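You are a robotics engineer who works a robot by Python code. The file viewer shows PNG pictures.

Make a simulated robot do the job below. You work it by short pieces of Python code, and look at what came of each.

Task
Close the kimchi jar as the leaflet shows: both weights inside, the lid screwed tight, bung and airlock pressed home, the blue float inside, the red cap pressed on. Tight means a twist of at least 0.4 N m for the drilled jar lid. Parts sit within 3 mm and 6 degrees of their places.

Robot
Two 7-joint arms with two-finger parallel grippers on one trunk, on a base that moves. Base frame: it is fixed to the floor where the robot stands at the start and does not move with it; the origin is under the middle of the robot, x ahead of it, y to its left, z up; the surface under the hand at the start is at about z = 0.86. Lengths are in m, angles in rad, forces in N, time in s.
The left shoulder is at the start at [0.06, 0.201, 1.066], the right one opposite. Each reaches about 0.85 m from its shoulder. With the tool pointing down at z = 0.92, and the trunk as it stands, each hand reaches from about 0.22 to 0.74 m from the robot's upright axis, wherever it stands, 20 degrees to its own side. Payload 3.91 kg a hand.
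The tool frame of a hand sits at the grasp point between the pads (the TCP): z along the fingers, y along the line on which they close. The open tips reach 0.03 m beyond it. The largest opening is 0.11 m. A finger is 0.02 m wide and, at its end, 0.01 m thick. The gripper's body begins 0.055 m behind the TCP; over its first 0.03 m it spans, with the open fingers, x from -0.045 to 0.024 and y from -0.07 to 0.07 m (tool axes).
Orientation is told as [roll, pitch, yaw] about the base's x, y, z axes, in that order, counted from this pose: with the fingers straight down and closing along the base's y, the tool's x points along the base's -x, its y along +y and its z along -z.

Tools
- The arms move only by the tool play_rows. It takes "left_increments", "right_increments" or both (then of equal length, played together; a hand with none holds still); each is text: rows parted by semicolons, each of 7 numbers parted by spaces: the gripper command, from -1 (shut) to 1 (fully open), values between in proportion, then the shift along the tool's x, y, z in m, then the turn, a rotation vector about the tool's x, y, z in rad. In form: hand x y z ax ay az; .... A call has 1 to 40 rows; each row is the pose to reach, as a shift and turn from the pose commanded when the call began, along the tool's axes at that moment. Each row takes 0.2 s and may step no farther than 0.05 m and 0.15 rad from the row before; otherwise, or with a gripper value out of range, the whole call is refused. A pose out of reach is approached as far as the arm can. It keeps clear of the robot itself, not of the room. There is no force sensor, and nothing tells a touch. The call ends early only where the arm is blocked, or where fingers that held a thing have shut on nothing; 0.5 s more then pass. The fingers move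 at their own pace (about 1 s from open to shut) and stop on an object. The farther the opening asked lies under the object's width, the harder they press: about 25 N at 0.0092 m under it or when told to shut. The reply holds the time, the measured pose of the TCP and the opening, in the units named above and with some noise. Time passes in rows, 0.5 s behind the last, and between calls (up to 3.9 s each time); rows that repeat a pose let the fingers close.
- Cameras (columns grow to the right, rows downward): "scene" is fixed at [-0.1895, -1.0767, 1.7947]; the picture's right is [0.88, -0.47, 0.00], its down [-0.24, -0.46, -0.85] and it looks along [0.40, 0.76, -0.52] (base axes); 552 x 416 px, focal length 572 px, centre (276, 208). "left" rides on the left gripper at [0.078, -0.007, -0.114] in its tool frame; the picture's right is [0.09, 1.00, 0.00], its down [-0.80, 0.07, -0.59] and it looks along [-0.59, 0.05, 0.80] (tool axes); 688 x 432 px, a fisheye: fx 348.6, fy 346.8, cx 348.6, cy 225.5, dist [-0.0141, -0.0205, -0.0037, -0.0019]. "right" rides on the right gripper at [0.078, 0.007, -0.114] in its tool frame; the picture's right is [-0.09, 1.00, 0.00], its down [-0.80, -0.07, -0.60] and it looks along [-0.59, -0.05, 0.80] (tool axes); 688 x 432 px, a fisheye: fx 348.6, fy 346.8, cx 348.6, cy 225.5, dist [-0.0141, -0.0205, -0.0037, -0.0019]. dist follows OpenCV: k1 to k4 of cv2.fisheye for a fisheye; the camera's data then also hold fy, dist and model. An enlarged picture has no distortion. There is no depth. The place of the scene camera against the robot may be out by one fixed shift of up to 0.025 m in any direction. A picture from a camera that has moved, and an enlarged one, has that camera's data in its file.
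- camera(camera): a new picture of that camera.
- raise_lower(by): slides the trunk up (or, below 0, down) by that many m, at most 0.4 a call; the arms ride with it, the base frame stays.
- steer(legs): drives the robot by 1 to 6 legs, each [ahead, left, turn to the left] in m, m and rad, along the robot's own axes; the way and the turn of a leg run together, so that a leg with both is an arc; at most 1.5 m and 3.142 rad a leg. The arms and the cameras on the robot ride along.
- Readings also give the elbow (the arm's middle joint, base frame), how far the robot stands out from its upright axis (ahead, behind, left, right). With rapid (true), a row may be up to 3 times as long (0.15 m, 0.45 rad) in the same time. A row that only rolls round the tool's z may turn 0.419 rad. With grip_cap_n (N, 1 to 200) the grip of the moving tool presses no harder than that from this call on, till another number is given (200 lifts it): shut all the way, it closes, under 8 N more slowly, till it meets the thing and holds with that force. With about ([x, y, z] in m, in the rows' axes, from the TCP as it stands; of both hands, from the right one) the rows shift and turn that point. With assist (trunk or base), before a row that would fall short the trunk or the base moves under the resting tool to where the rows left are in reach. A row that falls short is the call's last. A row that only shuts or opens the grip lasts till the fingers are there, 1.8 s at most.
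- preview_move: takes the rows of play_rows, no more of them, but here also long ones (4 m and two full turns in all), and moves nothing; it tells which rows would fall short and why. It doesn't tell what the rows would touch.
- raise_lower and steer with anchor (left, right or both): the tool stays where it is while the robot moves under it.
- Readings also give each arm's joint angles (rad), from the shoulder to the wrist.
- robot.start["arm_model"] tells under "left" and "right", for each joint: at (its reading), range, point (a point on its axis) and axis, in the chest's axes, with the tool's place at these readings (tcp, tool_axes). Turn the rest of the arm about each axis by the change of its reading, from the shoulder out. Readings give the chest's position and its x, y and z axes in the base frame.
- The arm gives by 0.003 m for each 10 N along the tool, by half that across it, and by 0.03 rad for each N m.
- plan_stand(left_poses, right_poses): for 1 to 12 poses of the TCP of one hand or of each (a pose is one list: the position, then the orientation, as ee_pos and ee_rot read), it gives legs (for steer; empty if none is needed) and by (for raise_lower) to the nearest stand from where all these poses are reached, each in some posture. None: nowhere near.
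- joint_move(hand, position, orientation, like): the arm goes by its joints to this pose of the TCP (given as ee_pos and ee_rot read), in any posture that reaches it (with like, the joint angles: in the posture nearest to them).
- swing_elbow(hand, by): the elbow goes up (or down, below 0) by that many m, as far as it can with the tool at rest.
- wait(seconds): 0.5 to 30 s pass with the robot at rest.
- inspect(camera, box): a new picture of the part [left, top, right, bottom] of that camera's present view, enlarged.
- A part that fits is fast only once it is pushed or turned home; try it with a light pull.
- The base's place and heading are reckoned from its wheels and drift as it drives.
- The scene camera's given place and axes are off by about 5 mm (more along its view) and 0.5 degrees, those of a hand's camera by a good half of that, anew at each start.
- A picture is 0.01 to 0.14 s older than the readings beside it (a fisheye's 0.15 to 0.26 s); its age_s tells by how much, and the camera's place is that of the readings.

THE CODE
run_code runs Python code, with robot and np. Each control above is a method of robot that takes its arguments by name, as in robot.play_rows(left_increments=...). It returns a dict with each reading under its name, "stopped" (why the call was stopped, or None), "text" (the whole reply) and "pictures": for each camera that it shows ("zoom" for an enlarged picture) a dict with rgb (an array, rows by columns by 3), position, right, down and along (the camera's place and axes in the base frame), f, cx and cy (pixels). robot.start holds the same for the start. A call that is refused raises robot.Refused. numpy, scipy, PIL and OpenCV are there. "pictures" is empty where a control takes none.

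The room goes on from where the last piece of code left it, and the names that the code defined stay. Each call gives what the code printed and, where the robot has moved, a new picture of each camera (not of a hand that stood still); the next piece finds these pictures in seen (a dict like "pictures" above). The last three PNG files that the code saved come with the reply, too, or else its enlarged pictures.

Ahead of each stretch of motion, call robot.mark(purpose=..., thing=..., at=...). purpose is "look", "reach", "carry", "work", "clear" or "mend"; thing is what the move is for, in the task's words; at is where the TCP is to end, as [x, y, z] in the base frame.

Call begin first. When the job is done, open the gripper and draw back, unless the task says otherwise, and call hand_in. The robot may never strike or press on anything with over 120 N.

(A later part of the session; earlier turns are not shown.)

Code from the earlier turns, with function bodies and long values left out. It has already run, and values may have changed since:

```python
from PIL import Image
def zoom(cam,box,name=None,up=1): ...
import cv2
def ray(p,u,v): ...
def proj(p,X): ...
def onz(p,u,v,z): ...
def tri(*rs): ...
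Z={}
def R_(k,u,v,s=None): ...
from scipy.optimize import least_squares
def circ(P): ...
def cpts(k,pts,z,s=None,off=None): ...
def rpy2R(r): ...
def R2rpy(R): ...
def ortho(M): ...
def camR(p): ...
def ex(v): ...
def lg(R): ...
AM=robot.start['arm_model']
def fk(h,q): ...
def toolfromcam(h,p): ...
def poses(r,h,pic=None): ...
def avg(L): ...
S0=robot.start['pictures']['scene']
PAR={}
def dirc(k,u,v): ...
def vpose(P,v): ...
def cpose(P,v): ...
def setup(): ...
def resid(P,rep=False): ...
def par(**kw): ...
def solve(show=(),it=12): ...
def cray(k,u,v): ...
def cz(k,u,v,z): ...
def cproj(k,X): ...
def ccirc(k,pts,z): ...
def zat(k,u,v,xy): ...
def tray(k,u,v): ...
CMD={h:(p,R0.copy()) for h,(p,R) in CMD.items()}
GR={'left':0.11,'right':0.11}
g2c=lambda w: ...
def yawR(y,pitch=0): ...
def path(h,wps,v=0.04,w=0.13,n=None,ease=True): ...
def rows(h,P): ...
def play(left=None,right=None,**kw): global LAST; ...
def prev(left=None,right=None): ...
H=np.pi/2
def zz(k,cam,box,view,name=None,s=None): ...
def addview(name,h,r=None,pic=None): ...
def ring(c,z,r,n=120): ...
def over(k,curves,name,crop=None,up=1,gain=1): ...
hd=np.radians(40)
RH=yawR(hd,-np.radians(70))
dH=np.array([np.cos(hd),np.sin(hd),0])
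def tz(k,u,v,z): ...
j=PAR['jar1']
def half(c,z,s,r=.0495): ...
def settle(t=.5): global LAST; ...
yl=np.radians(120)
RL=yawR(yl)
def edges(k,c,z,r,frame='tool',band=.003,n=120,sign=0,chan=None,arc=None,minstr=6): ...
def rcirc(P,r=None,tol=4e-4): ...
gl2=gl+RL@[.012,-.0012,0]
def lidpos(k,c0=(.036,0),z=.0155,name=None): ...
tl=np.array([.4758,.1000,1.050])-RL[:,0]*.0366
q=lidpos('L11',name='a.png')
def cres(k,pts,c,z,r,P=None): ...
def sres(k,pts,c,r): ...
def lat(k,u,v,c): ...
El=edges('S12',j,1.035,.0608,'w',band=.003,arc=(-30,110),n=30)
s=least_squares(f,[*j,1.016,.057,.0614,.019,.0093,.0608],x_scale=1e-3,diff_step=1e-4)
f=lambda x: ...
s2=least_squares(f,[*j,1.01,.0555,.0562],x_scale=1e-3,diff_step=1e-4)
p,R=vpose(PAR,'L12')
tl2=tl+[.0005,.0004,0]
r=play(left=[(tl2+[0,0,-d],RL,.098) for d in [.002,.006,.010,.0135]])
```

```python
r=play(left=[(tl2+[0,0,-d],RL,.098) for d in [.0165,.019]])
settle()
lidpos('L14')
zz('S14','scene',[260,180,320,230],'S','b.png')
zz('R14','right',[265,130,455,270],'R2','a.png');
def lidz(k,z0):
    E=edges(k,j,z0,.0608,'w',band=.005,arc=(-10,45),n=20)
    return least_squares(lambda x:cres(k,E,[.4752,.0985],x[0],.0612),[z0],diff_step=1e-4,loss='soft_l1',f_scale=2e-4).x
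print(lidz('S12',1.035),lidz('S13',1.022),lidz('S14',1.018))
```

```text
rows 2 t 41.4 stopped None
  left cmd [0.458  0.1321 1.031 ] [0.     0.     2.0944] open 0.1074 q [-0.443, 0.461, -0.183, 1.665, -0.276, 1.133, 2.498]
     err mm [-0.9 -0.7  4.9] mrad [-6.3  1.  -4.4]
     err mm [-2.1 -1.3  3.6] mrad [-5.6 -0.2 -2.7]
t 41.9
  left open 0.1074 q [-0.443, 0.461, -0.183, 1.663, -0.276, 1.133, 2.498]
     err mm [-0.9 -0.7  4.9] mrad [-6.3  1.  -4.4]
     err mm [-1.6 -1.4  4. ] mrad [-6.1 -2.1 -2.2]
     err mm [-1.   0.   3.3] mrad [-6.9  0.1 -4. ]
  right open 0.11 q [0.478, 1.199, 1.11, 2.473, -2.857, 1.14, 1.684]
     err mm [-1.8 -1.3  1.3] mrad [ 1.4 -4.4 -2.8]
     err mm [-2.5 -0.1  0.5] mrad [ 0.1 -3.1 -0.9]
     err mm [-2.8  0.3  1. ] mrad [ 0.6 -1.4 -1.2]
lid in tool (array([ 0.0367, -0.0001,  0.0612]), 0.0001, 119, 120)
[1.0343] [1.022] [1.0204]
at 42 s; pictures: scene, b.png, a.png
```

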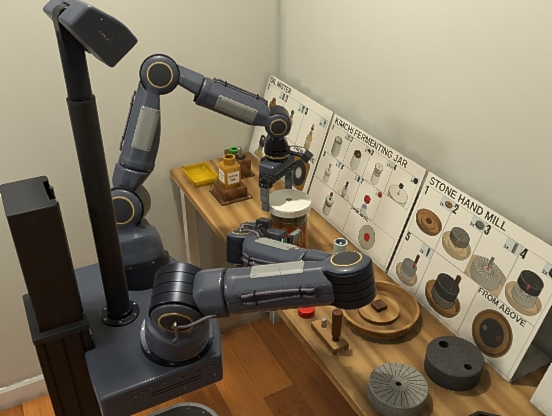

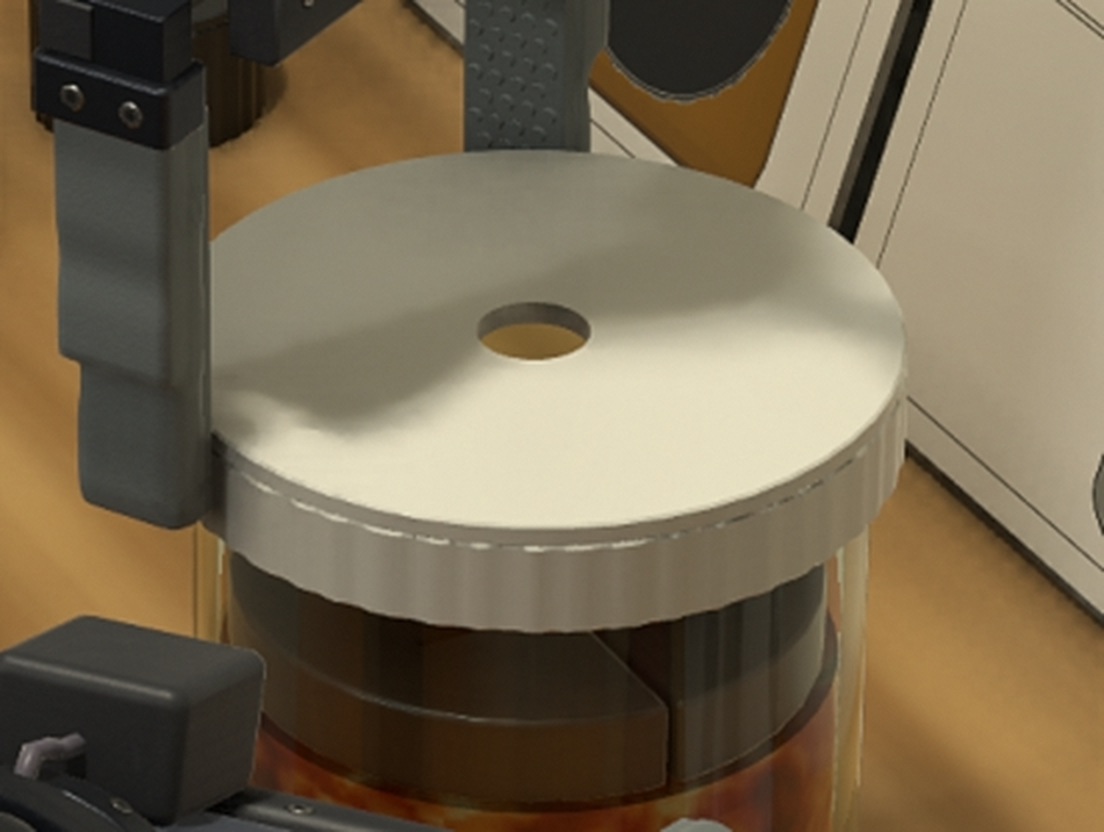

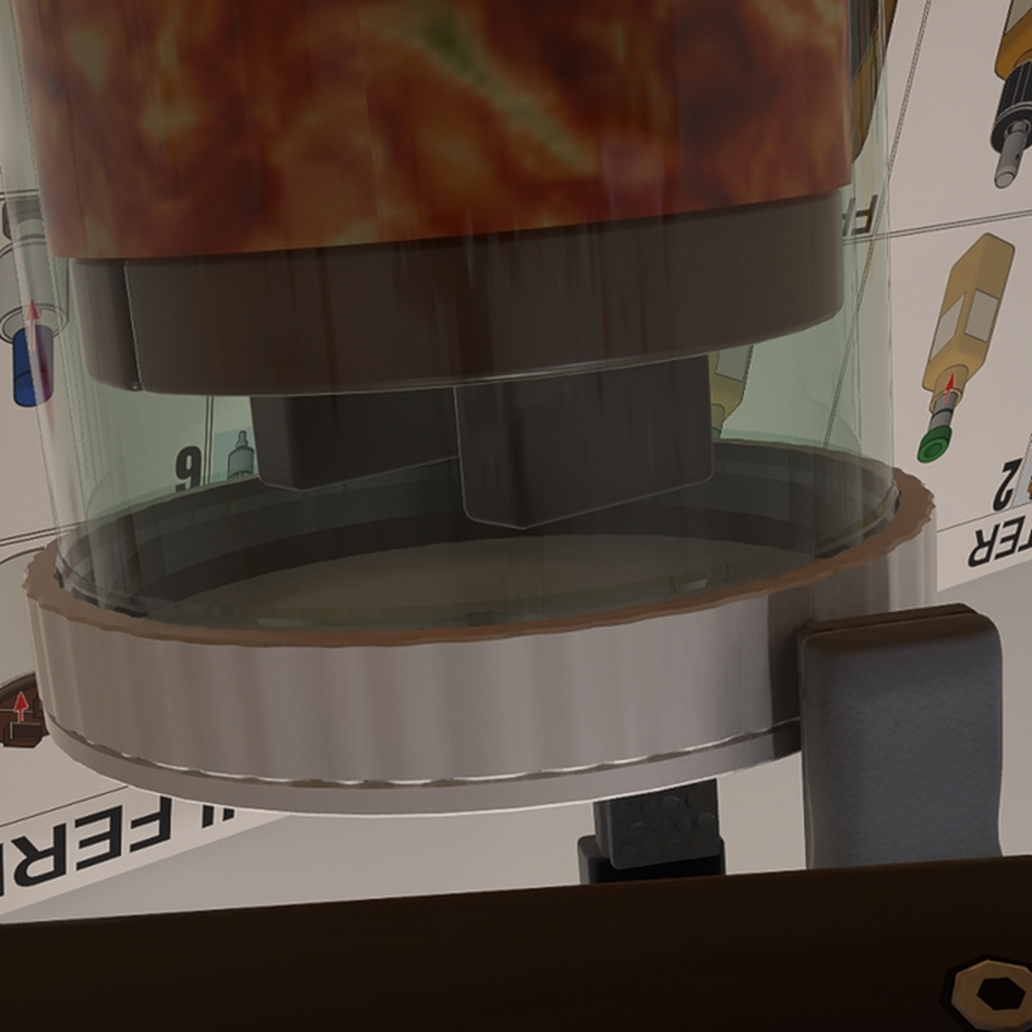

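```python
cl=CMD['left'][0]+RL[:,0]*.0367;print(cl)
def orbit(y0,y1,z0,z1,step=.145,off=.0367,g=.098,c=None):
    c=cl if c is None else c
    n=int(np.ceil(abs(y1-y0)/step))+1;wt=np.ones(n);wt[0]=wt[-1]=.5;s=np.cumsum(wt)/wt.sum();out=[]
    for a in s:
        R=yawR(y0+a*(y1-y0));out.append((np.r_[c[:2],z0+a*(z1-z0)]-R[:,0]*off,R,g))
    return out
ya=yl-H
PL=orbit(yl,ya,1.0315,1.0315)
robot.mark(purpose='work',thing='jar lid',at=list(PL[-1][0]))
r=play(left=PL)
lidpos('L15')
zz('S15','scene',[260,180,320,230],'S','b.png')
zz('R15','right',[265,130,455,270],'R2','a.png');
print(lidz('S15',1.02),[l for l in r['text'].split('\n') if 'allow' in l])
```

```text
[0.4763 0.1003 1.031 ]
rows 12 t 44.6 stopped None
  left cmd [0.5081 0.1187 1.0315] [0.     0.     0.5236] open 0.107 q [-0.227, 0.6, 0.112, 1.452, -0.417, 1.239, 1.021]
     err mm [-0.9 -1.5  1.6] mrad [-0.8  5.3  5.4]
     err mm [-1.3 -1.5  2.9] mrad [-0.4  2.2  7.3]
lid in tool (array([0.037 , 0.    , 0.0613]), 9e-05, 114, 120)
[1.0206] ["left joints allow a turn about the tool's z of: [4.363, -2.967]"]
at 45 s; pictures: scene, left, b.png, a.png
```

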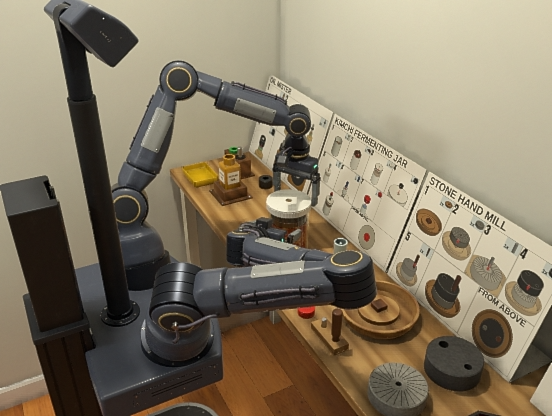

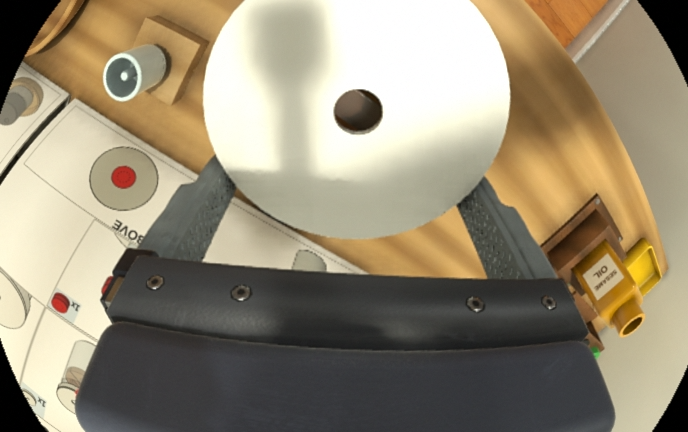

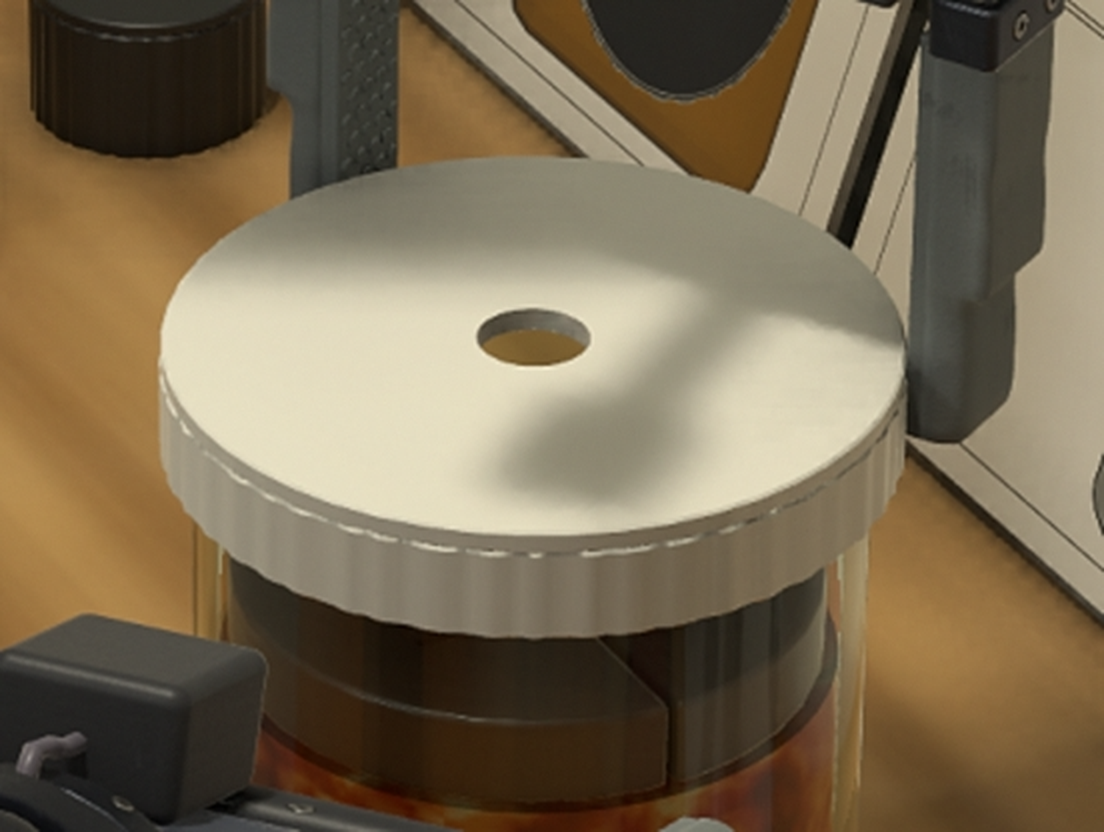

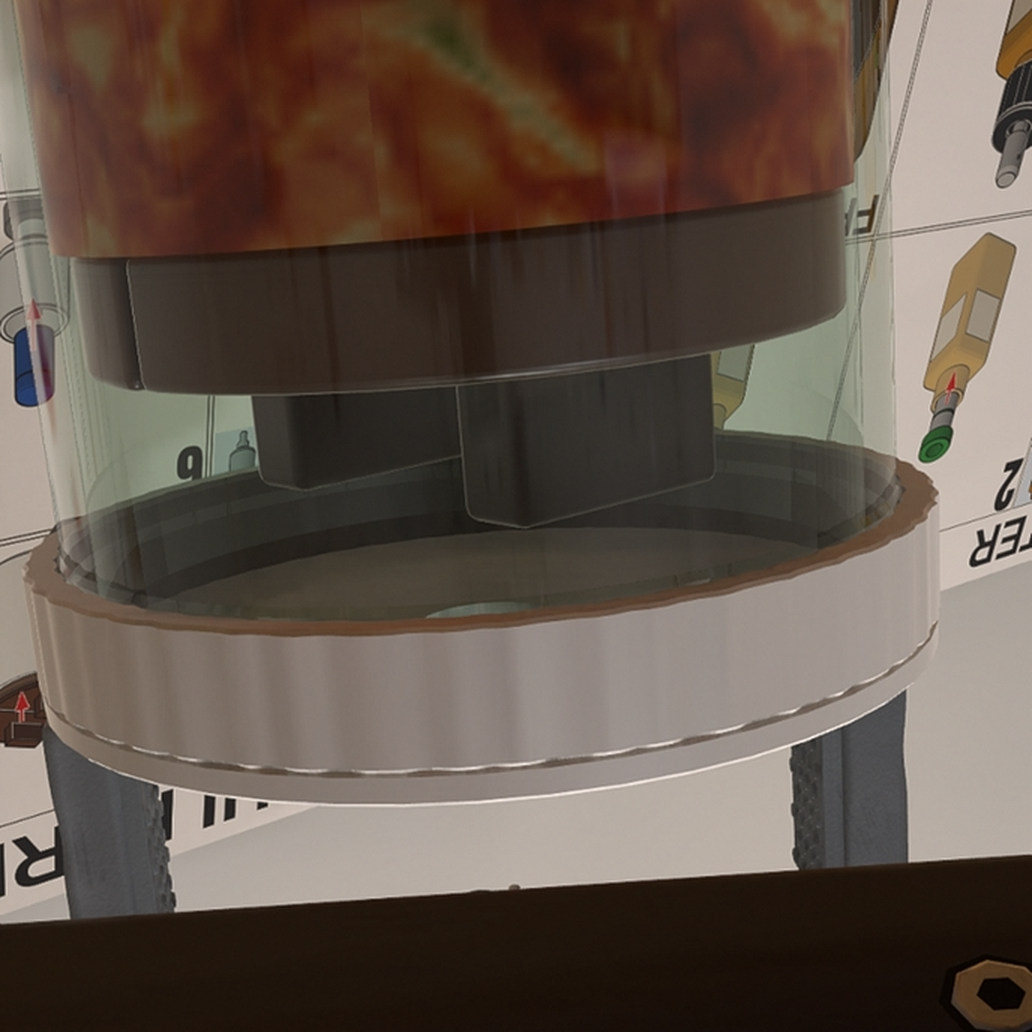

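```python
def holez(k,z0,c=None):
    c=np.array([.4752,.0985]) if c is None else c
    E=edges(k,c,z0,.0093,'w',band=.004,n=40,sign=1,chan=[0,0,1])
    q=rcirc([cz(k,u,v,z0) for u,v in E])[0];u,v=cproj(k,[q[0],q[1],z0])[0]
    return zat(k,u,v,c),q[2]
def shift(a,b,box):
    l,t,r_,b_=[x//2 for x in box];A=Z[a]['rgb'][t:b_,l:r_];B=Z[b]['rgb'][t-12:b_+12,l-40:r_+40]
    m=cv2.matchTemplate(B,A,cv2.TM_CCOEFF_NORMED);i=np.unravel_index(m.argmax(),m.shape);return i[1]-40,i[0]-12,m.max()
print(holez('S14',1.0207),holez('S15',1.0194))
yb=ya-2.1
PL=orbit(ya,yb,1.031,1.0295)
prev(left=PL+orbit(yb,ya-3.95,1.0295,1.028))
robot.mark(purpose='work',thing='jar lid',at=list(PL[-1][0]))
r=play(left=PL)
lidpos('L16')
zz('S16','scene',[260,180,320,230],'S','b.png')
zz('R16','right',[265,130,455,270],'R2','a.png');
print(holez('S16',1.018),shift('S15','S16',(620,690,720,790)))
```

```text
(array([0.4752, 0.0985, 1.0211]), np.float64(0.009277797274963643)) (array([0.4752, 0.0985, 1.0198]), np.float64(0.009277205225203153))
every row is in reach
rows 16 t 48.1 stopped None
  left cmd [0.4761 0.0636 1.0295] [ 0.      0.     -1.5764] open 0.1067 q [-0.047, 0.667, 0.579, 1.534, -0.668, 1.304, -0.744]
     err mm [-0.7 -3.5  1.2] mrad [-2.  -2.   5.4]
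     err mm [-2.2 -3.1  3.3] mrad [-1.4 -1.6  5. ]
lid in tool (array([ 0.0375, -0.    ,  0.0614]), 9e-05, 110, 116)
(array([0.4752, 0.0985, 1.0181]), np.float64(0.00927619759799674)) (np.int64(0), np.int64(0), np.float32(0.98828584))
at 48 s; pictures: scene, left, b.png, a.png
```

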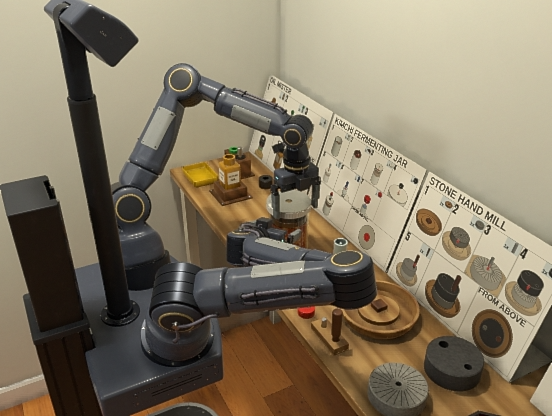

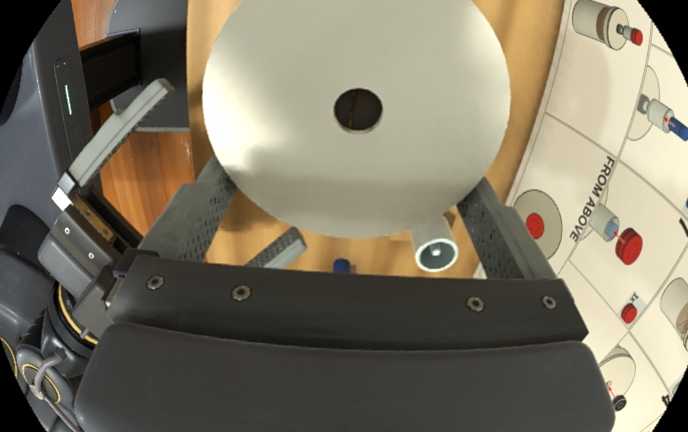

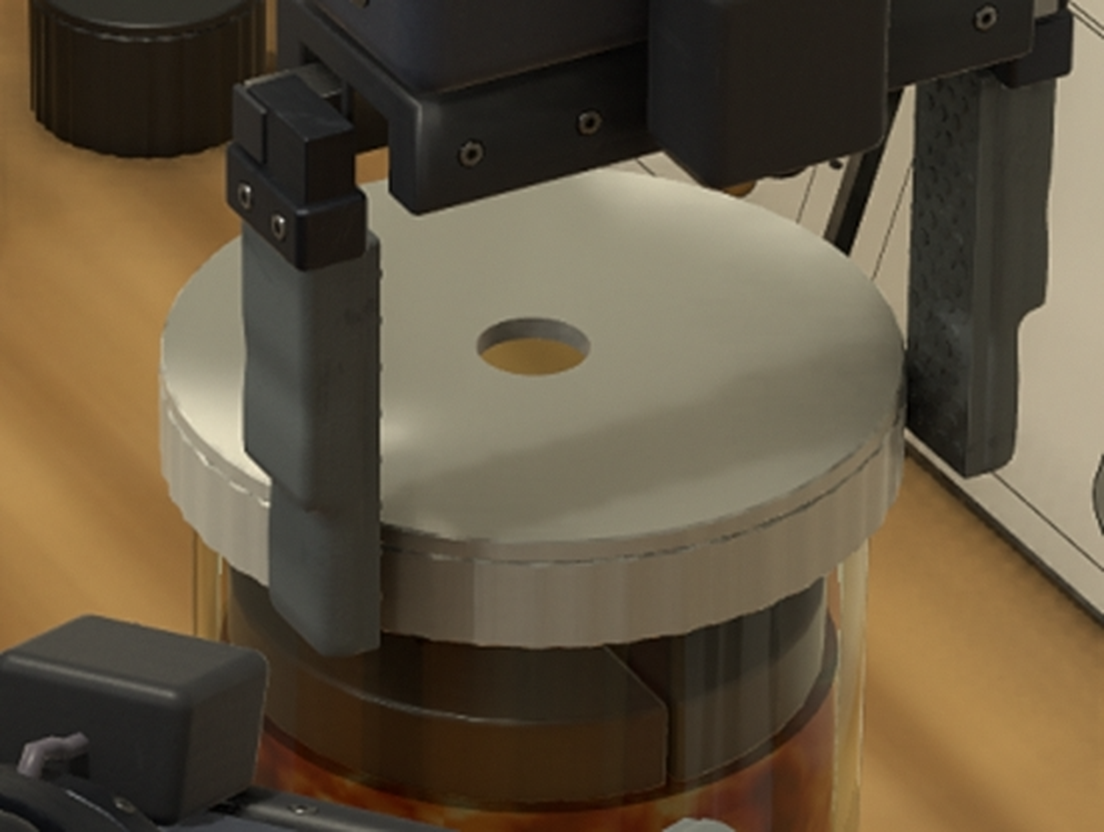

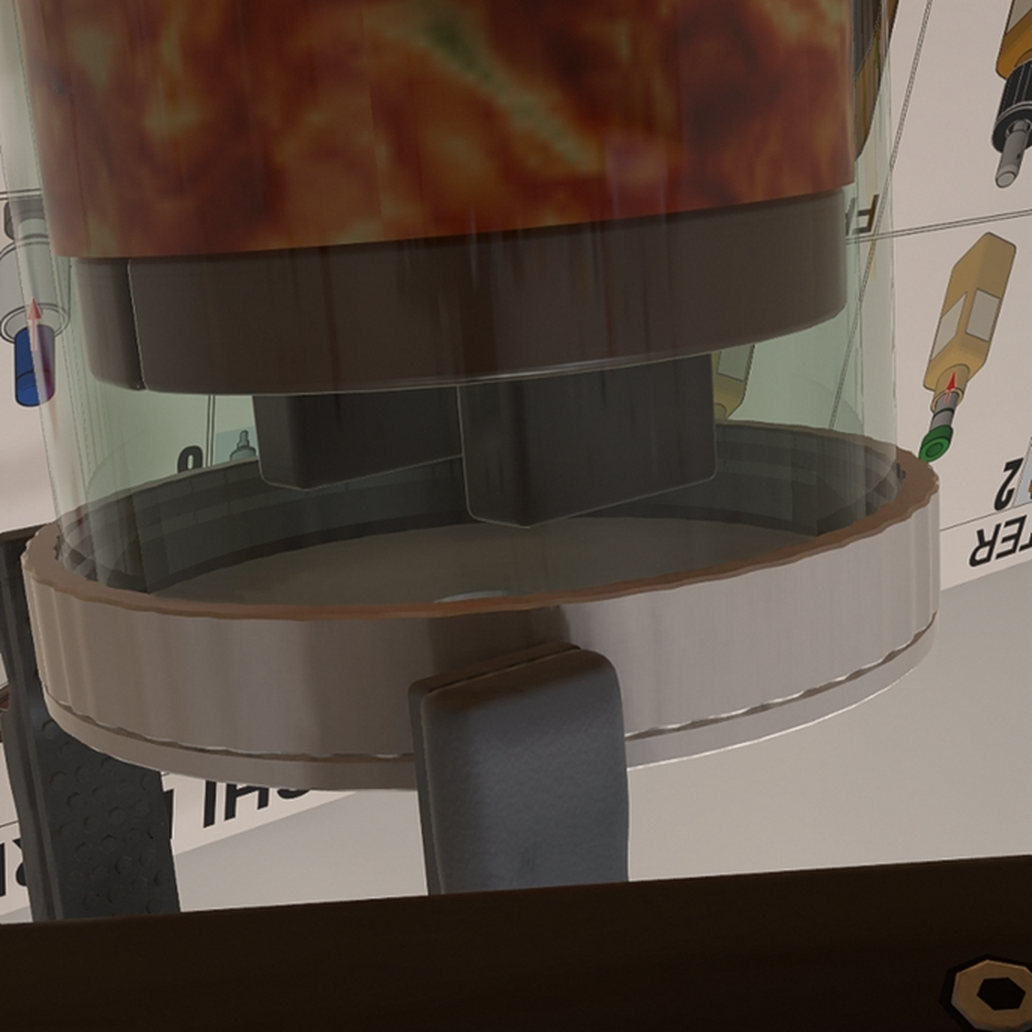

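```python
yc=yb-1.85
PL=orbit(yb,yc,1.0295,1.028,off=.0375)
robot.mark(purpose='work',thing='jar lid',at=list(PL[-1][0]))
r=play(left=PL)
lidpos('L17')
zz('S17','scene',[260,180,320,230],'S','b.png')
zz('R17','right',[265,130,455,270],'R2','a.png');
print(shift('S15','S17',(620,690,720,790)),[l for l in r['text'].split('\n') if 'allow' in l])
print(holez('S17',1.0165))
```

```text
rows 14 t 51.4 stopped None
  left cmd [0.4404 0.1108 1.028 ] [0.     0.     2.8568] open 0.1061 q [0.312, 0.642, 0.969, 1.721, -0.822, 1.37, -2.503]
     err mm [-1.8 -1.7  1.4] mrad [0.4 5.1 3.2]
     err mm [-2.9 -2.2  4.1] mrad [0.2 0.2 0.7]
lid in tool (array([ 0.038 , -0.0001,  0.0615]), 8e-05, 118, 120)
(np.int64(0), np.int64(0), np.float32(0.9882013)) ["left joints allow a turn about the tool's z of: [0.698, -6.283]"]
(array([0.4752, 0.0985, 1.0167]), np.float64(0.009296501154816235))
at 51 s; pictures: scene, left, b.png, a.png
```

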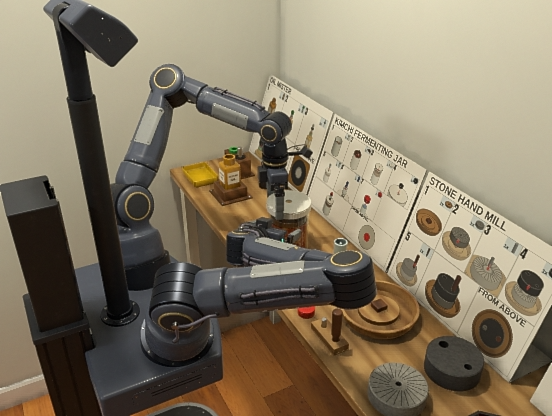

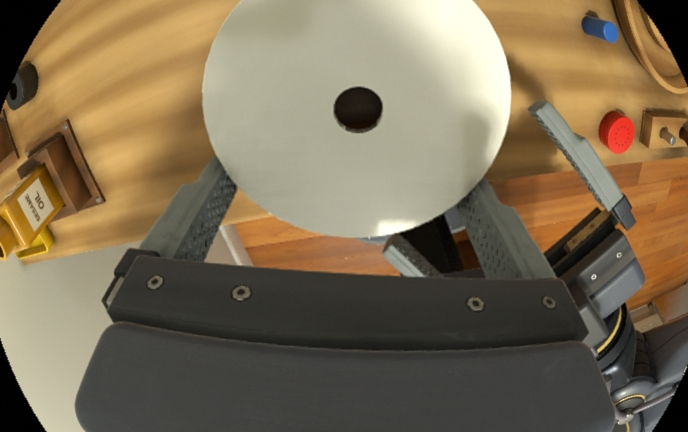

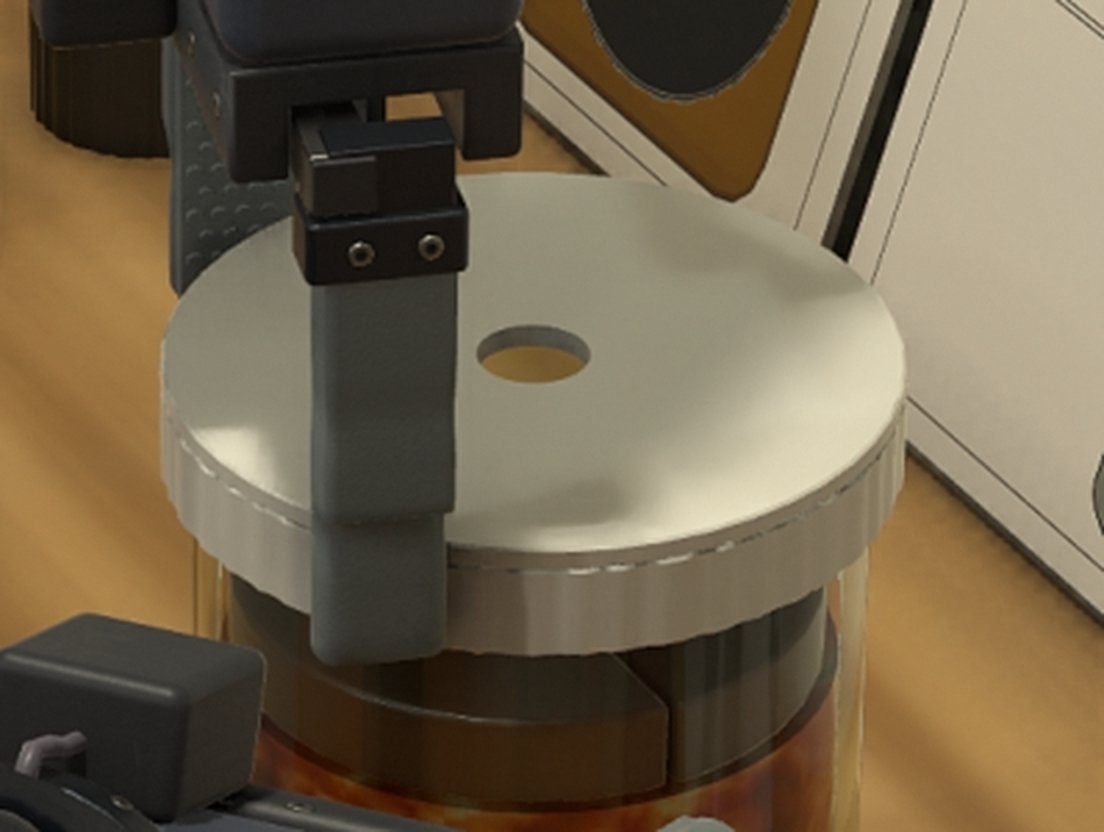

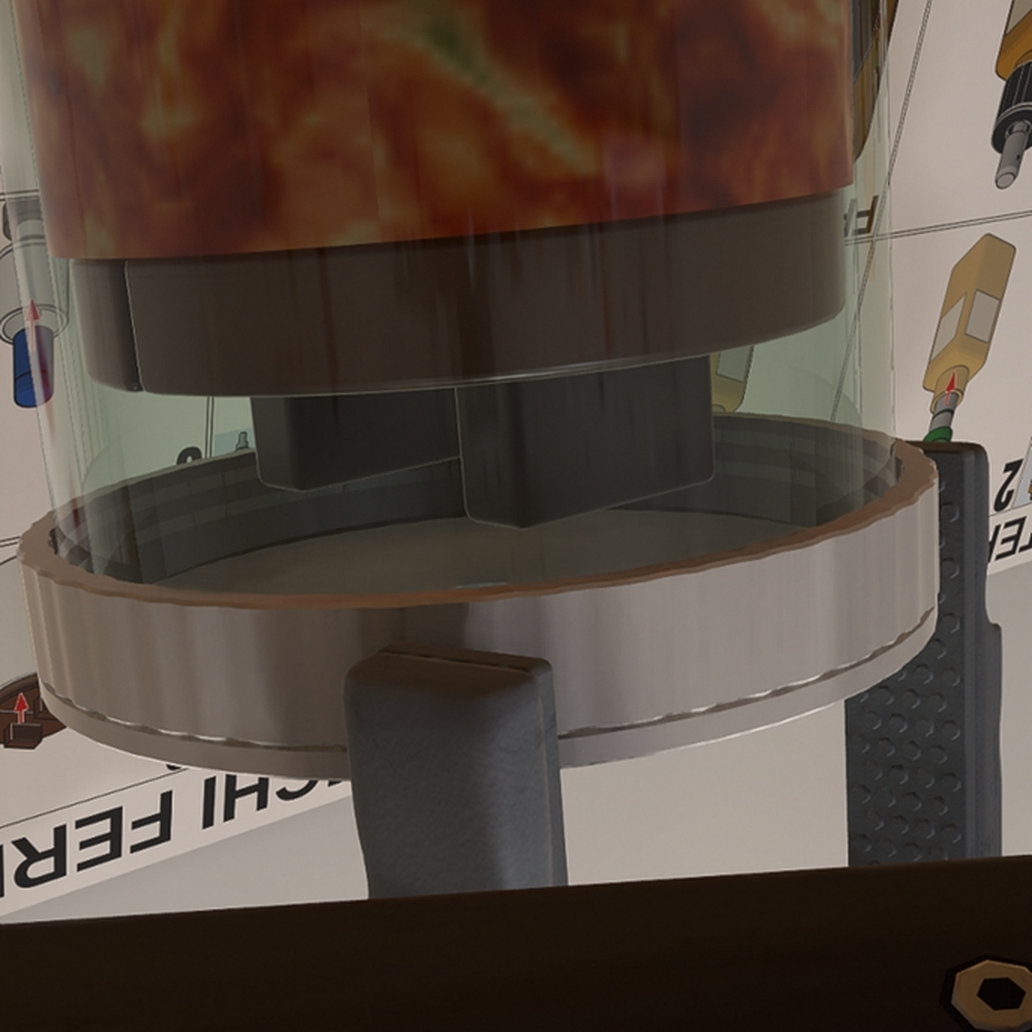

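```python
p0,Rc=CMD['left'];sl=np.array([.018,-.012,0]);ct=np.r_[cl[:2]+sl[:2],1.056]
pH=np.r_[j,.955]-.0436*dH+[.0018,.0005,-.001]
robot.mark(purpose='reach',thing='kimchi jar',at=list(pH))
PL=[(p0+[0,0,.002],Rc,.11),(p0-Rc[:,0]*.002+[0,0,.003],Rc,.11),(p0-Rc[:,0]*.003+[0,0,.014],Rc,.11),(p0+[0,0,.028],Rc,.11),((p0+ct)/2*[1,1,0]+[0,0,1.06],Rc,.10),(ct,Rc,.09)]
yd=yc+5.1
PL+=[(ct,yawR(y),.085) for y in np.linspace(yc,yd,14)[1:]]
PR=[CMD['right']+(.11,)]*4+path('right',[(pH-.02*dH+[0,0,.002],RH,.11),(pH,RH,.11)],v=.008)
PR+=[(pH,RH,.096)]*3
print(len(PL),len(PR));prev(left=PL);prev(right=PR+[(pH+sl,RH,.096)])
r=play(left=PL,right=PR,grip_cap_n=200)
print(r['right_elbow'])
zz('S18','scene',[260,180,320,230],'S','b.png');
```

```text
19 18
every row is in reach
right hand would fall short: row 10 (row 10: joint 5 at its end (1 is at the shoulder); short by 0.007 m and 0.0 rad; another posture of the arm reaches the last pose; with assist the robot looks for a place from which the rows are in reach)
rows 19 t 54.0 stopped None
  left cmd [0.4944 0.0883 1.056 ] [0.     0.     1.6736] open 0.085 q [0.03, 0.661, 0.648, 1.449, -0.686, 1.4, -1.101]
     err mm [-1.6 -1.9  0.3] mrad [   0.8    8.4 2751.6]
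     err mm [-1.5 -0.7  1.1] mrad [   0.2    4.3 2752.5]
  right cmd [0.4439 0.0715 0.954 ] [-0.     -1.2217  0.6981] open 0.11 q [0.665, 1.805, 1.349, 2.382, -2.864, 1.258, 1.019]
     err mm [-29.8 -26.4   7.8] mrad [-6.  -1.5  0.8]
     err mm [-27.9 -26.2  10. ] mrad [-6.1 -2.  -1.2]
[0.3195, -0.3645, 0.9212]
at 54 s; pictures: scene, right, left, b.png
```

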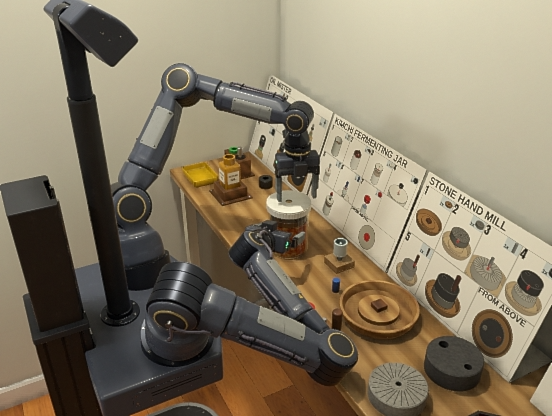

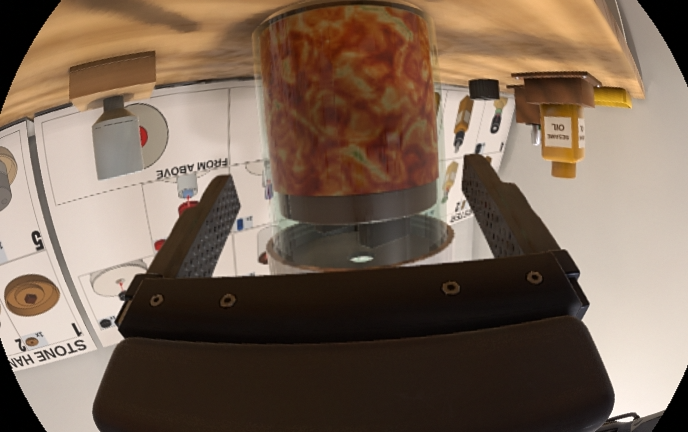

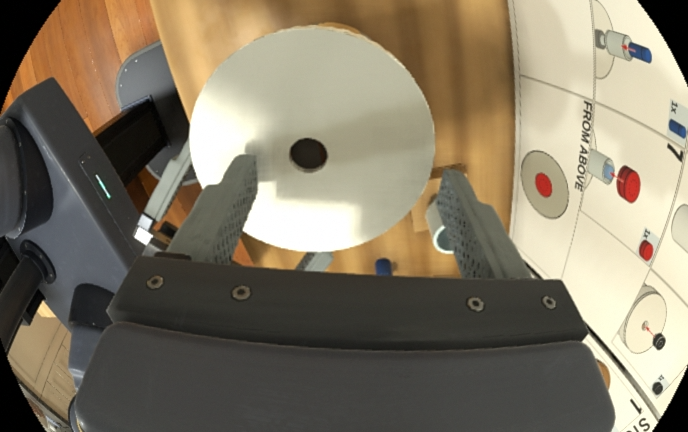

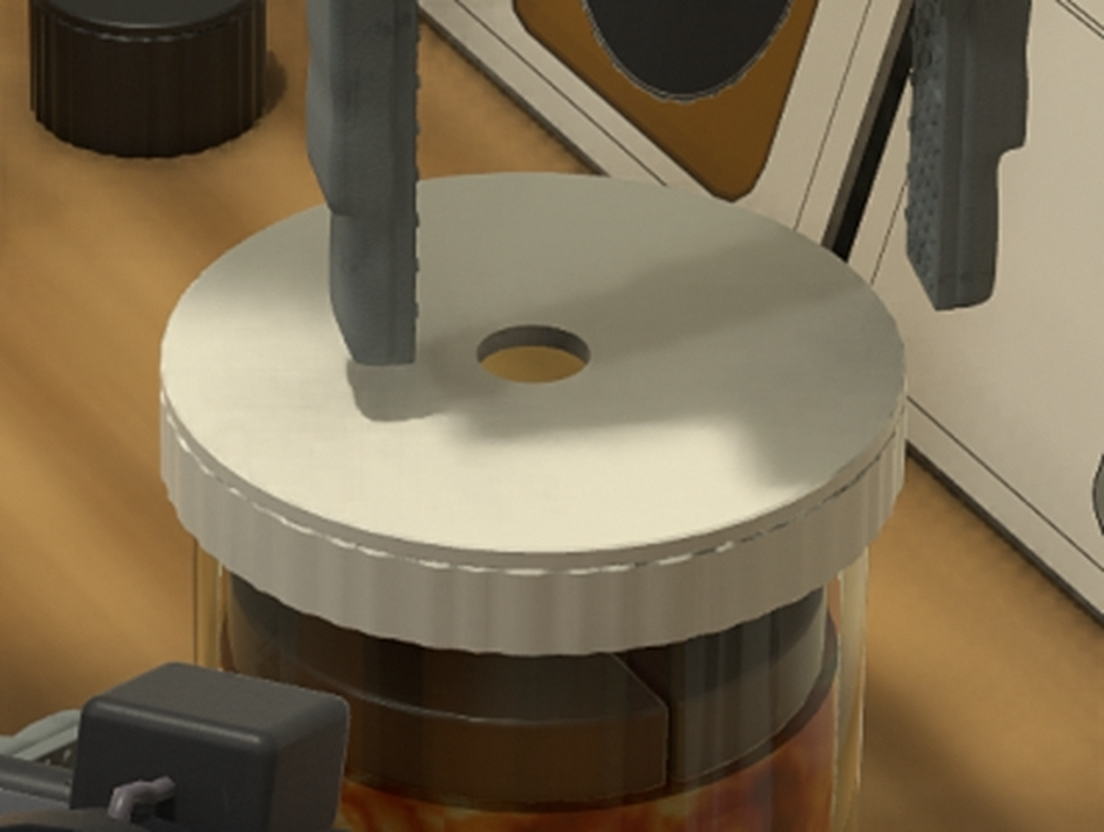

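```python
print(r['text'])
Zt=Z['t']
zz('t2','scene',[200,170,440,370],'S','a.png')
zz('t3','scene',[285,290,405,400],'S','b.png')
d=np.abs(cv2.GaussianBlur(seen['scene']['rgb'].astype(float)-S0['rgb'],(0,0),.7)).max(2)
Image.fromarray(np.hstack([S0['rgb'][250:,270:],seen['scene']['rgb'][250:,270:]])).resize((1410,415),Image.LANCZOS).save('c.png')
```

```text
clock: 54.0
left_ee_pos: [0.4927, 0.0864, 1.0563]
left_ee_rot: [0.0, -0.006, -1.858]
left_gripper_width: 0.085
left_joint angles: [0.03, 0.661, 0.648, 1.449, -0.686, 1.4, -1.101]
left_elbow: [0.2678, 0.2978, 1.3154]
right_ee_pos: [0.4141, 0.0451, 0.9618]
right_ee_rot: [-0.016, -1.219, 0.714]
right_gripper_width: 0.11
right_joint angles: [0.665, 1.805, 1.349, 2.382, -2.864, 1.258, 1.019]
right_elbow: [0.3195, -0.3645, 0.9212]
right hand out of reach, approached as far as the arm can: row 10 (row 10: joint 5 at its end (1 is at the shoulder); short by 0.007 m and 0.0 rad)
left joints allow a turn about the tool's z of: [2.094, -5.236]
right joints allow a turn about the tool's z of: [2.269, -4.014]
trunk travel left (down, up): [-0.51, 0.08]
robot x, y, heading: [0.0003, 0.003, 0.001]
stands out: [0.554, 0.287, 0.379, 0.437]
chest position: [0.0031, 0.001, 1.0661]
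chest axes: [[1.0, 0.0, -0.0016], [0.0, 1.0, -0.0005], [0.0016, 0.0005, 1.0]]
at 54 s; pictures: a.png, b.png, c.png
```

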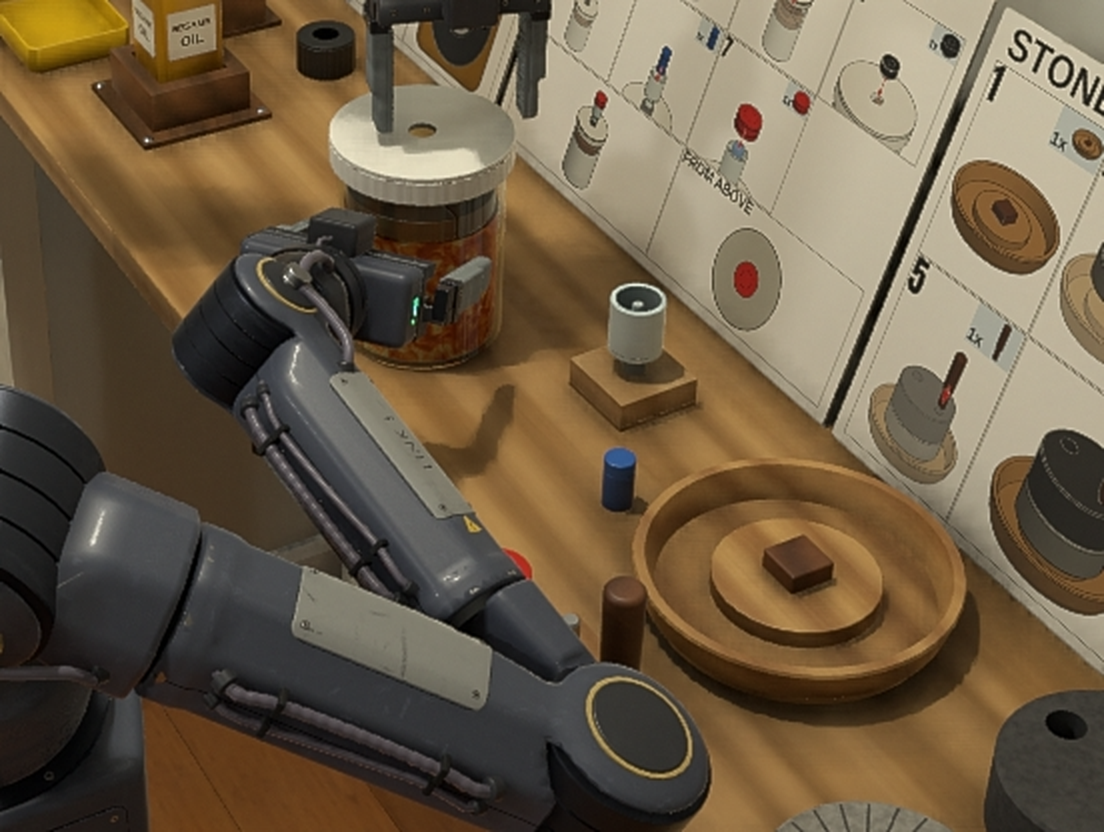

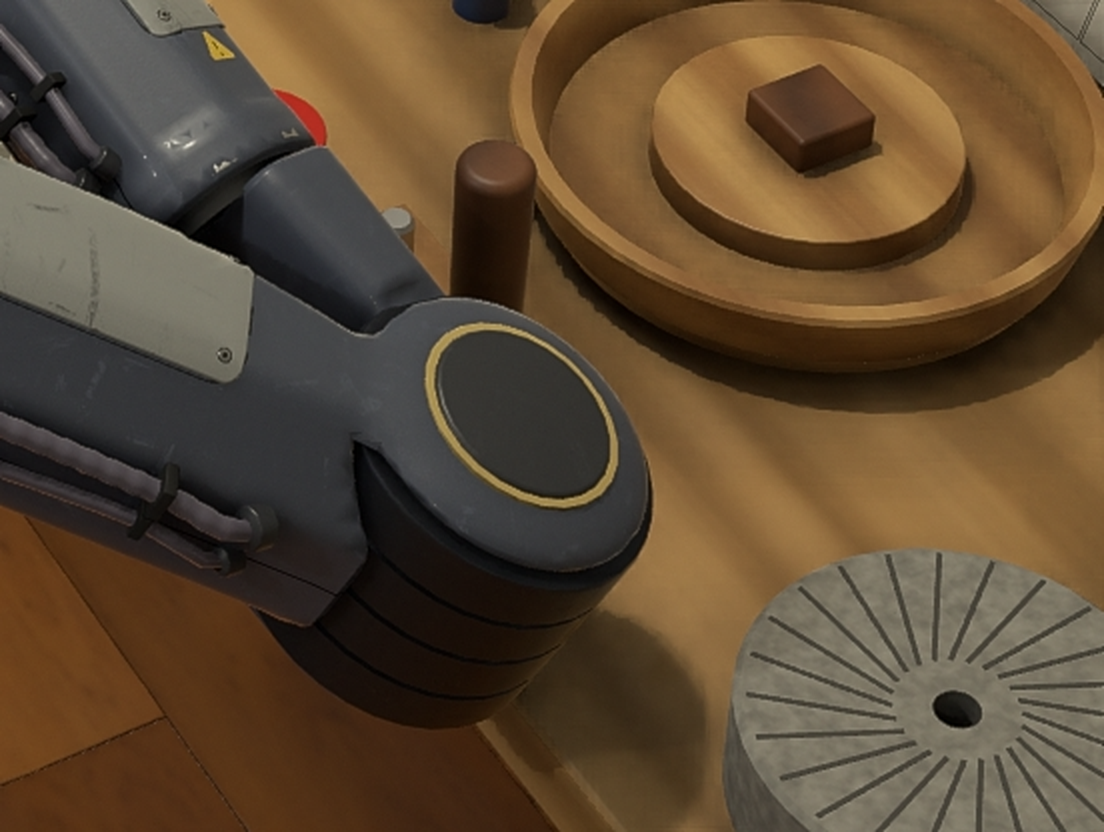

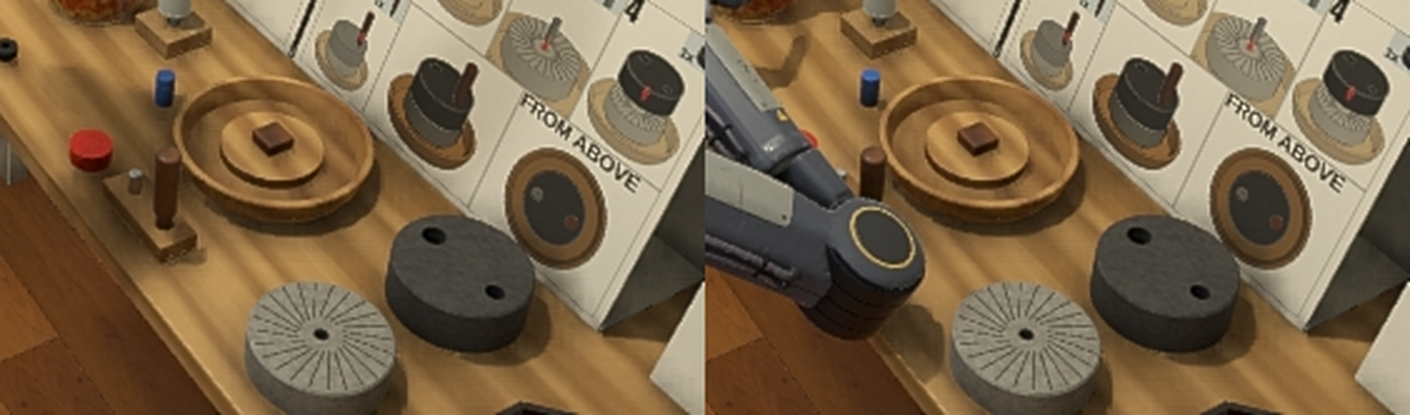

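```python
CH=np.array([.002,.001,1.066])
def chain(h,q):
    m=AM[h];Rr=np.eye(3);t=np.zeros(3);P=[];A=[]
    for i in range(7):
        a=np.array(m['axis'][i]);a/=np.linalg.norm(a);c=np.array(m['point'][i])
        P.append(Rr@c+t+CH);A.append(Rr@a)
        Q=ex(a*(q[i]-m['at'][i]));t=t+Rr@(c-Q@c);Rr=Rr@Q
    return np.array(P),np.array(A),Rr@np.array(m['tcp'])+t+CH,Rr@np.array(m['tool_axes']).T
def ik(h,p,R,q0,fix=None,ez=None):
    q=np.array(q0,float)
    for it in range(60):
        P,A,tp,tR=chain(h,q);e=np.r_[p-tp,lg(ortho(R@tR.T))]
        Jm=np.r_[np.cross(A,tp-P).T,A.T]
        if fix is not None:
            row=np.zeros(7);row[fix[0]]=1;Jm=np.r_[Jm,[row]];e=np.r_[e,fix[1]-q[fix[0]]]
        if ez is not None:
            row=np.zeros(7);row[:3]=np.cross(A[:3],P[3]-P[:3])[:,2];Jm=np.r_[Jm,[row]];e=np.r_[e,ez-P[3][2]]
        if np.abs(e).max()<1e-5: break
        dq=Jm.T@np.linalg.solve(Jm@Jm.T+1e-6*np.eye(len(e)),e);q+=dq*min(1,.15/np.abs(dq).max())
    return q,P[3],np.abs(e).max()
qr=np.array(r['right_joint angles'])
for hdg in [10,20,30,40,55]:
    for pt in [20,28,35]:
        d=np.array([np.cos(np.radians(hdg)),np.sin(np.radians(hdg)),0]);s=''
        for ez in [1.05,1.15,1.25]:
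            q,e,err=ik('right',np.r_[j,.93]-.0436*d,yawR(np.radians(hdg),-np.radians(90-pt)),[0.478,1.199,1.108,2.477,-2.859,1.145,1.686],ez=ez)
            s+='  | ez %.2f j4 %.2f j5 %.2f j6 %.2f j7 %.2f%s'%(ez,q[3],q[4],q[5],q[6],'' if err<1e-4 else ' X')
        print(hdg,pt,s)
print('bench edge',cz('Rbung',0,110,.861),cz('Rcap',0,80,.861))
```

```text
10 20   | ez 1.05 j4 2.10 j5 -2.88 j6 1.84 j7 1.85  | ez 1.15 j4 2.10 j5 -2.64 j6 1.71 j7 2.18  | ez 1.25 j4 2.10 j5 -2.43 j6 1.47 j7 2.53
10 28   | ez 1.05 j4 2.09 j5 -2.72 j6 1.80 j7 1.79  | ez 1.15 j4 2.09 j5 -2.51 j6 1.63 j7 2.08  | ez 1.25 j4 2.09 j5 -2.33 j6 1.37 j7 2.37
10 35   | ez 1.05 j4 2.06 j5 -2.57 j6 1.78 j7 1.73  | ez 1.15 j4 2.06 j5 -2.38 j6 1.57 j7 1.98  | ez 1.25 j4 2.06 j5 -2.21 j6 1.29 j7 2.24
20 20   | ez 1.05 j4 2.19 j5 -2.95 j6 1.63 j7 1.76  | ez 1.15 j4 2.19 j5 -2.80 j6 1.54 j7 2.09  | ez 1.25 j4 2.19 j5 -2.66 j6 1.37 j7 2.49
20 28   | ez 1.05 j4 2.17 j5 -2.76 j6 1.60 j7 1.67  | ez 1.15 j4 2.17 j5 -2.63 j6 1.46 j7 1.97  | ez 1.25 j4 2.17 j5 -2.53 j6 1.24 j7 2.31
20 35   | ez 1.05 j4 2.14 j5 -2.59 j6 1.59 j7 1.60  | ez 1.15 j4 2.14 j5 -2.46 j6 1.40 j7 1.86  | ez 1.25 j4 2.14 j5 -2.37 j6 1.15 j7 2.16
30 20   | ez 1.05 j4 2.24 j5 -3.00 j6 1.37 j7 1.67  | ez 1.15 j4 2.24 j5 -2.95 j6 1.31 j7 2.02  | ez 1.25 j4 2.24 j5 -2.91 j6 1.22 j7 2.46
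30 28   | ez 1.05 j4 2.21 j5 -2.78 j6 1.36 j7 1.55  | ez 1.15 j4 2.21 j5 -2.73 j6 1.23 j7 1.86  | ez 1.25 j4 2.21 j5 -2.73 j6 1.07 j7 2.26
30 35   | ez 1.05 j4 2.18 j5 -2.58 j6 1.38 j7 1.44  | ez 1.15 j4 2.18 j5 -2.52 j6 1.19 j7 1.72  | ez 1.25 j4 2.18 j5 -2.52 j6 0.97 j7 2.07
40 20   | ez 1.05 j4 2.24 j5 -3.02 j6 1.07 j7 1.57  | ez 1.15 j4 2.24 j5 -3.08 j6 1.04 j7 1.96  | ez 1.25 j4 2.24 j5 -3.17 j6 1.03 j7 2.46
40 28   | ez 1.05 j4 2.22 j5 -2.75 j6 1.09 j7 1.39  | ez 1.15 j4 2.22 j5 -2.80 j6 0.97 j7 1.75  | ez 1.25 j4 2.22 j5 -2.93 j6 0.86 j7 2.23
40 35   | ez 1.05 j4 2.18 j5 -2.53 j6 1.14 j7 1.25  | ez 1.15 j4 2.18 j5 -2.54 j6 0.95 j7 1.56  | ez 1.25 j4 2.18 j5 -2.67 j6 0.76 j7 1.99
55 20   | ez 1.05 j4 2.16 j5 -2.92 j6 0.59 j7 1.33  | ez 1.15 j4 2.16 j5 -3.29 j6 0.58 j7 1.96  | ez 1.25 j4 2.16 j5 -3.65 j6 0.73 j7 2.63
55 28   | ez 1.05 j4 2.15 j5 -2.54 j6 0.69 j7 1.03  | ez 1.15 j4 2.15 j5 -2.82 j6 0.54 j7 1.55  | ez 1.25 j4 2.15 j5 -3.35 j6 0.51 j7 2.36
55 35   | ez 1.05 j4 2.11 j5 -2.30 j6 0.81 j7 0.85  | ez 1.15 j4 2.11 j5 -2.42 j6 0.57 j7 1.22  | ez 1.25 j4 2.11 j5 -2.91 j6 0.39 j7 1.96
bench edge [ 0.3353 -0.0336  0.861 ] [ 0.3329 -0.2132  0.861 ]
at 54 s; pictures: none, as the robot has not moved
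```

```python
CMD['left']=(ct.copy(),PL[9][1]);GR['left']=.085
CMD['right']=(np.array([.4158,.0458,.961]),RH);GR['right']=.11
print(PR[9][0])
def sim(h,P,q=None,every=1):
    q=np.array(LAST[h+'_joint angles']) if q is None else q
    for i,(p,R,g) in enumerate(P):
        q,e,err=ik(h,p,R,q)
        if i%every==0 or i==len(P)-1: print(i+1,np.round(q,2),np.round(e,3),'' if err<1e-4 else 'X')
    return q
RH2=yawR(hd,-np.radians(58))
PR=path('right',[(CMD['right'][0]-.025*dH+[0,0,.005],RH2,.11)],w=.08)
q=sim('right',PR);rr=prev(right=PR)
```

```text
[0.42   0.0516 0.9592]
1 [ 0.66  1.79  1.36  2.39 -2.82  1.28  1.02] [ 0.321 -0.365  0.927] 
2 [ 0.63  1.75  1.41  2.4  -2.7   1.34  1.02] [ 0.329 -0.365  0.941] 
3 [ 0.61  1.72  1.45  2.4  -2.58  1.4   1.02] [ 0.335 -0.364  0.955] 
4 [ 0.6   1.7   1.48  2.41 -2.52  1.43  1.02] [ 0.338 -0.363  0.961] 
every row is in reach
at 54 s; pictures: scene
```

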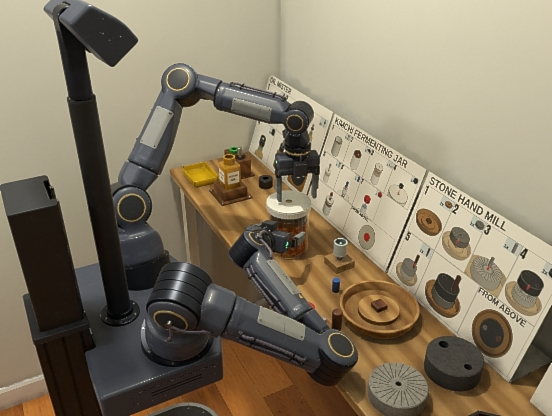

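```python
PR=path('right',[(CMD['right'][0]+[0,-.016,.008],RH2,.11)],w=.06)
q=sim('right',PR)
ok=lambda **k:'every row is in reach' in prev(**k)['text']
y0=yc+4*5.1/13
PL=[(ct,yawR(y),.085) for y in np.linspace(y0,yd,10)[1:]]
assert chain('right',q)[0][3][0]<.33 and ok(right=PR) and ok(left=PL)
robot.mark(purpose='mend',thing='kimchi jar',at=list(PR[-1][0]))
r=play(left=PL,right=PR);print(r['right_elbow'])
r=robot.swing_elbow(hand='right',by=0.25);LAST=r;print(r['text'])
```

```text
1 [ 0.66  1.79  1.36  2.38 -2.83  1.26  1.02] [ 0.32  -0.366  0.926] 
2 [ 0.65  1.76  1.4   2.37 -2.73  1.29  1.01] [ 0.326 -0.367  0.939] 
3 [ 0.63  1.72  1.44  2.37 -2.63  1.33  1.  ] [ 0.331 -0.368  0.951] 
4 [ 0.61  1.69  1.47  2.36 -2.54  1.35  0.99] [ 0.335 -0.369  0.962] 
5 [ 0.61  1.68  1.49  2.35 -2.49  1.37  0.99] [ 0.337 -0.369  0.968] 
Traceback (most recent call last):
  File "code49", line 6, in <module>
    assert chain('right',q)[0][3][0]<.33 and ok(right=PR) and ok(left=PL)
           ^^^^^^^^^^^^^^^^^^^^^^^^^^^^^^^^^^^^^^^^^^^^^^^^^^^^^^^^^^^^^^
AssertionError
at 54 s; pictures: none, as the robot has not moved
```

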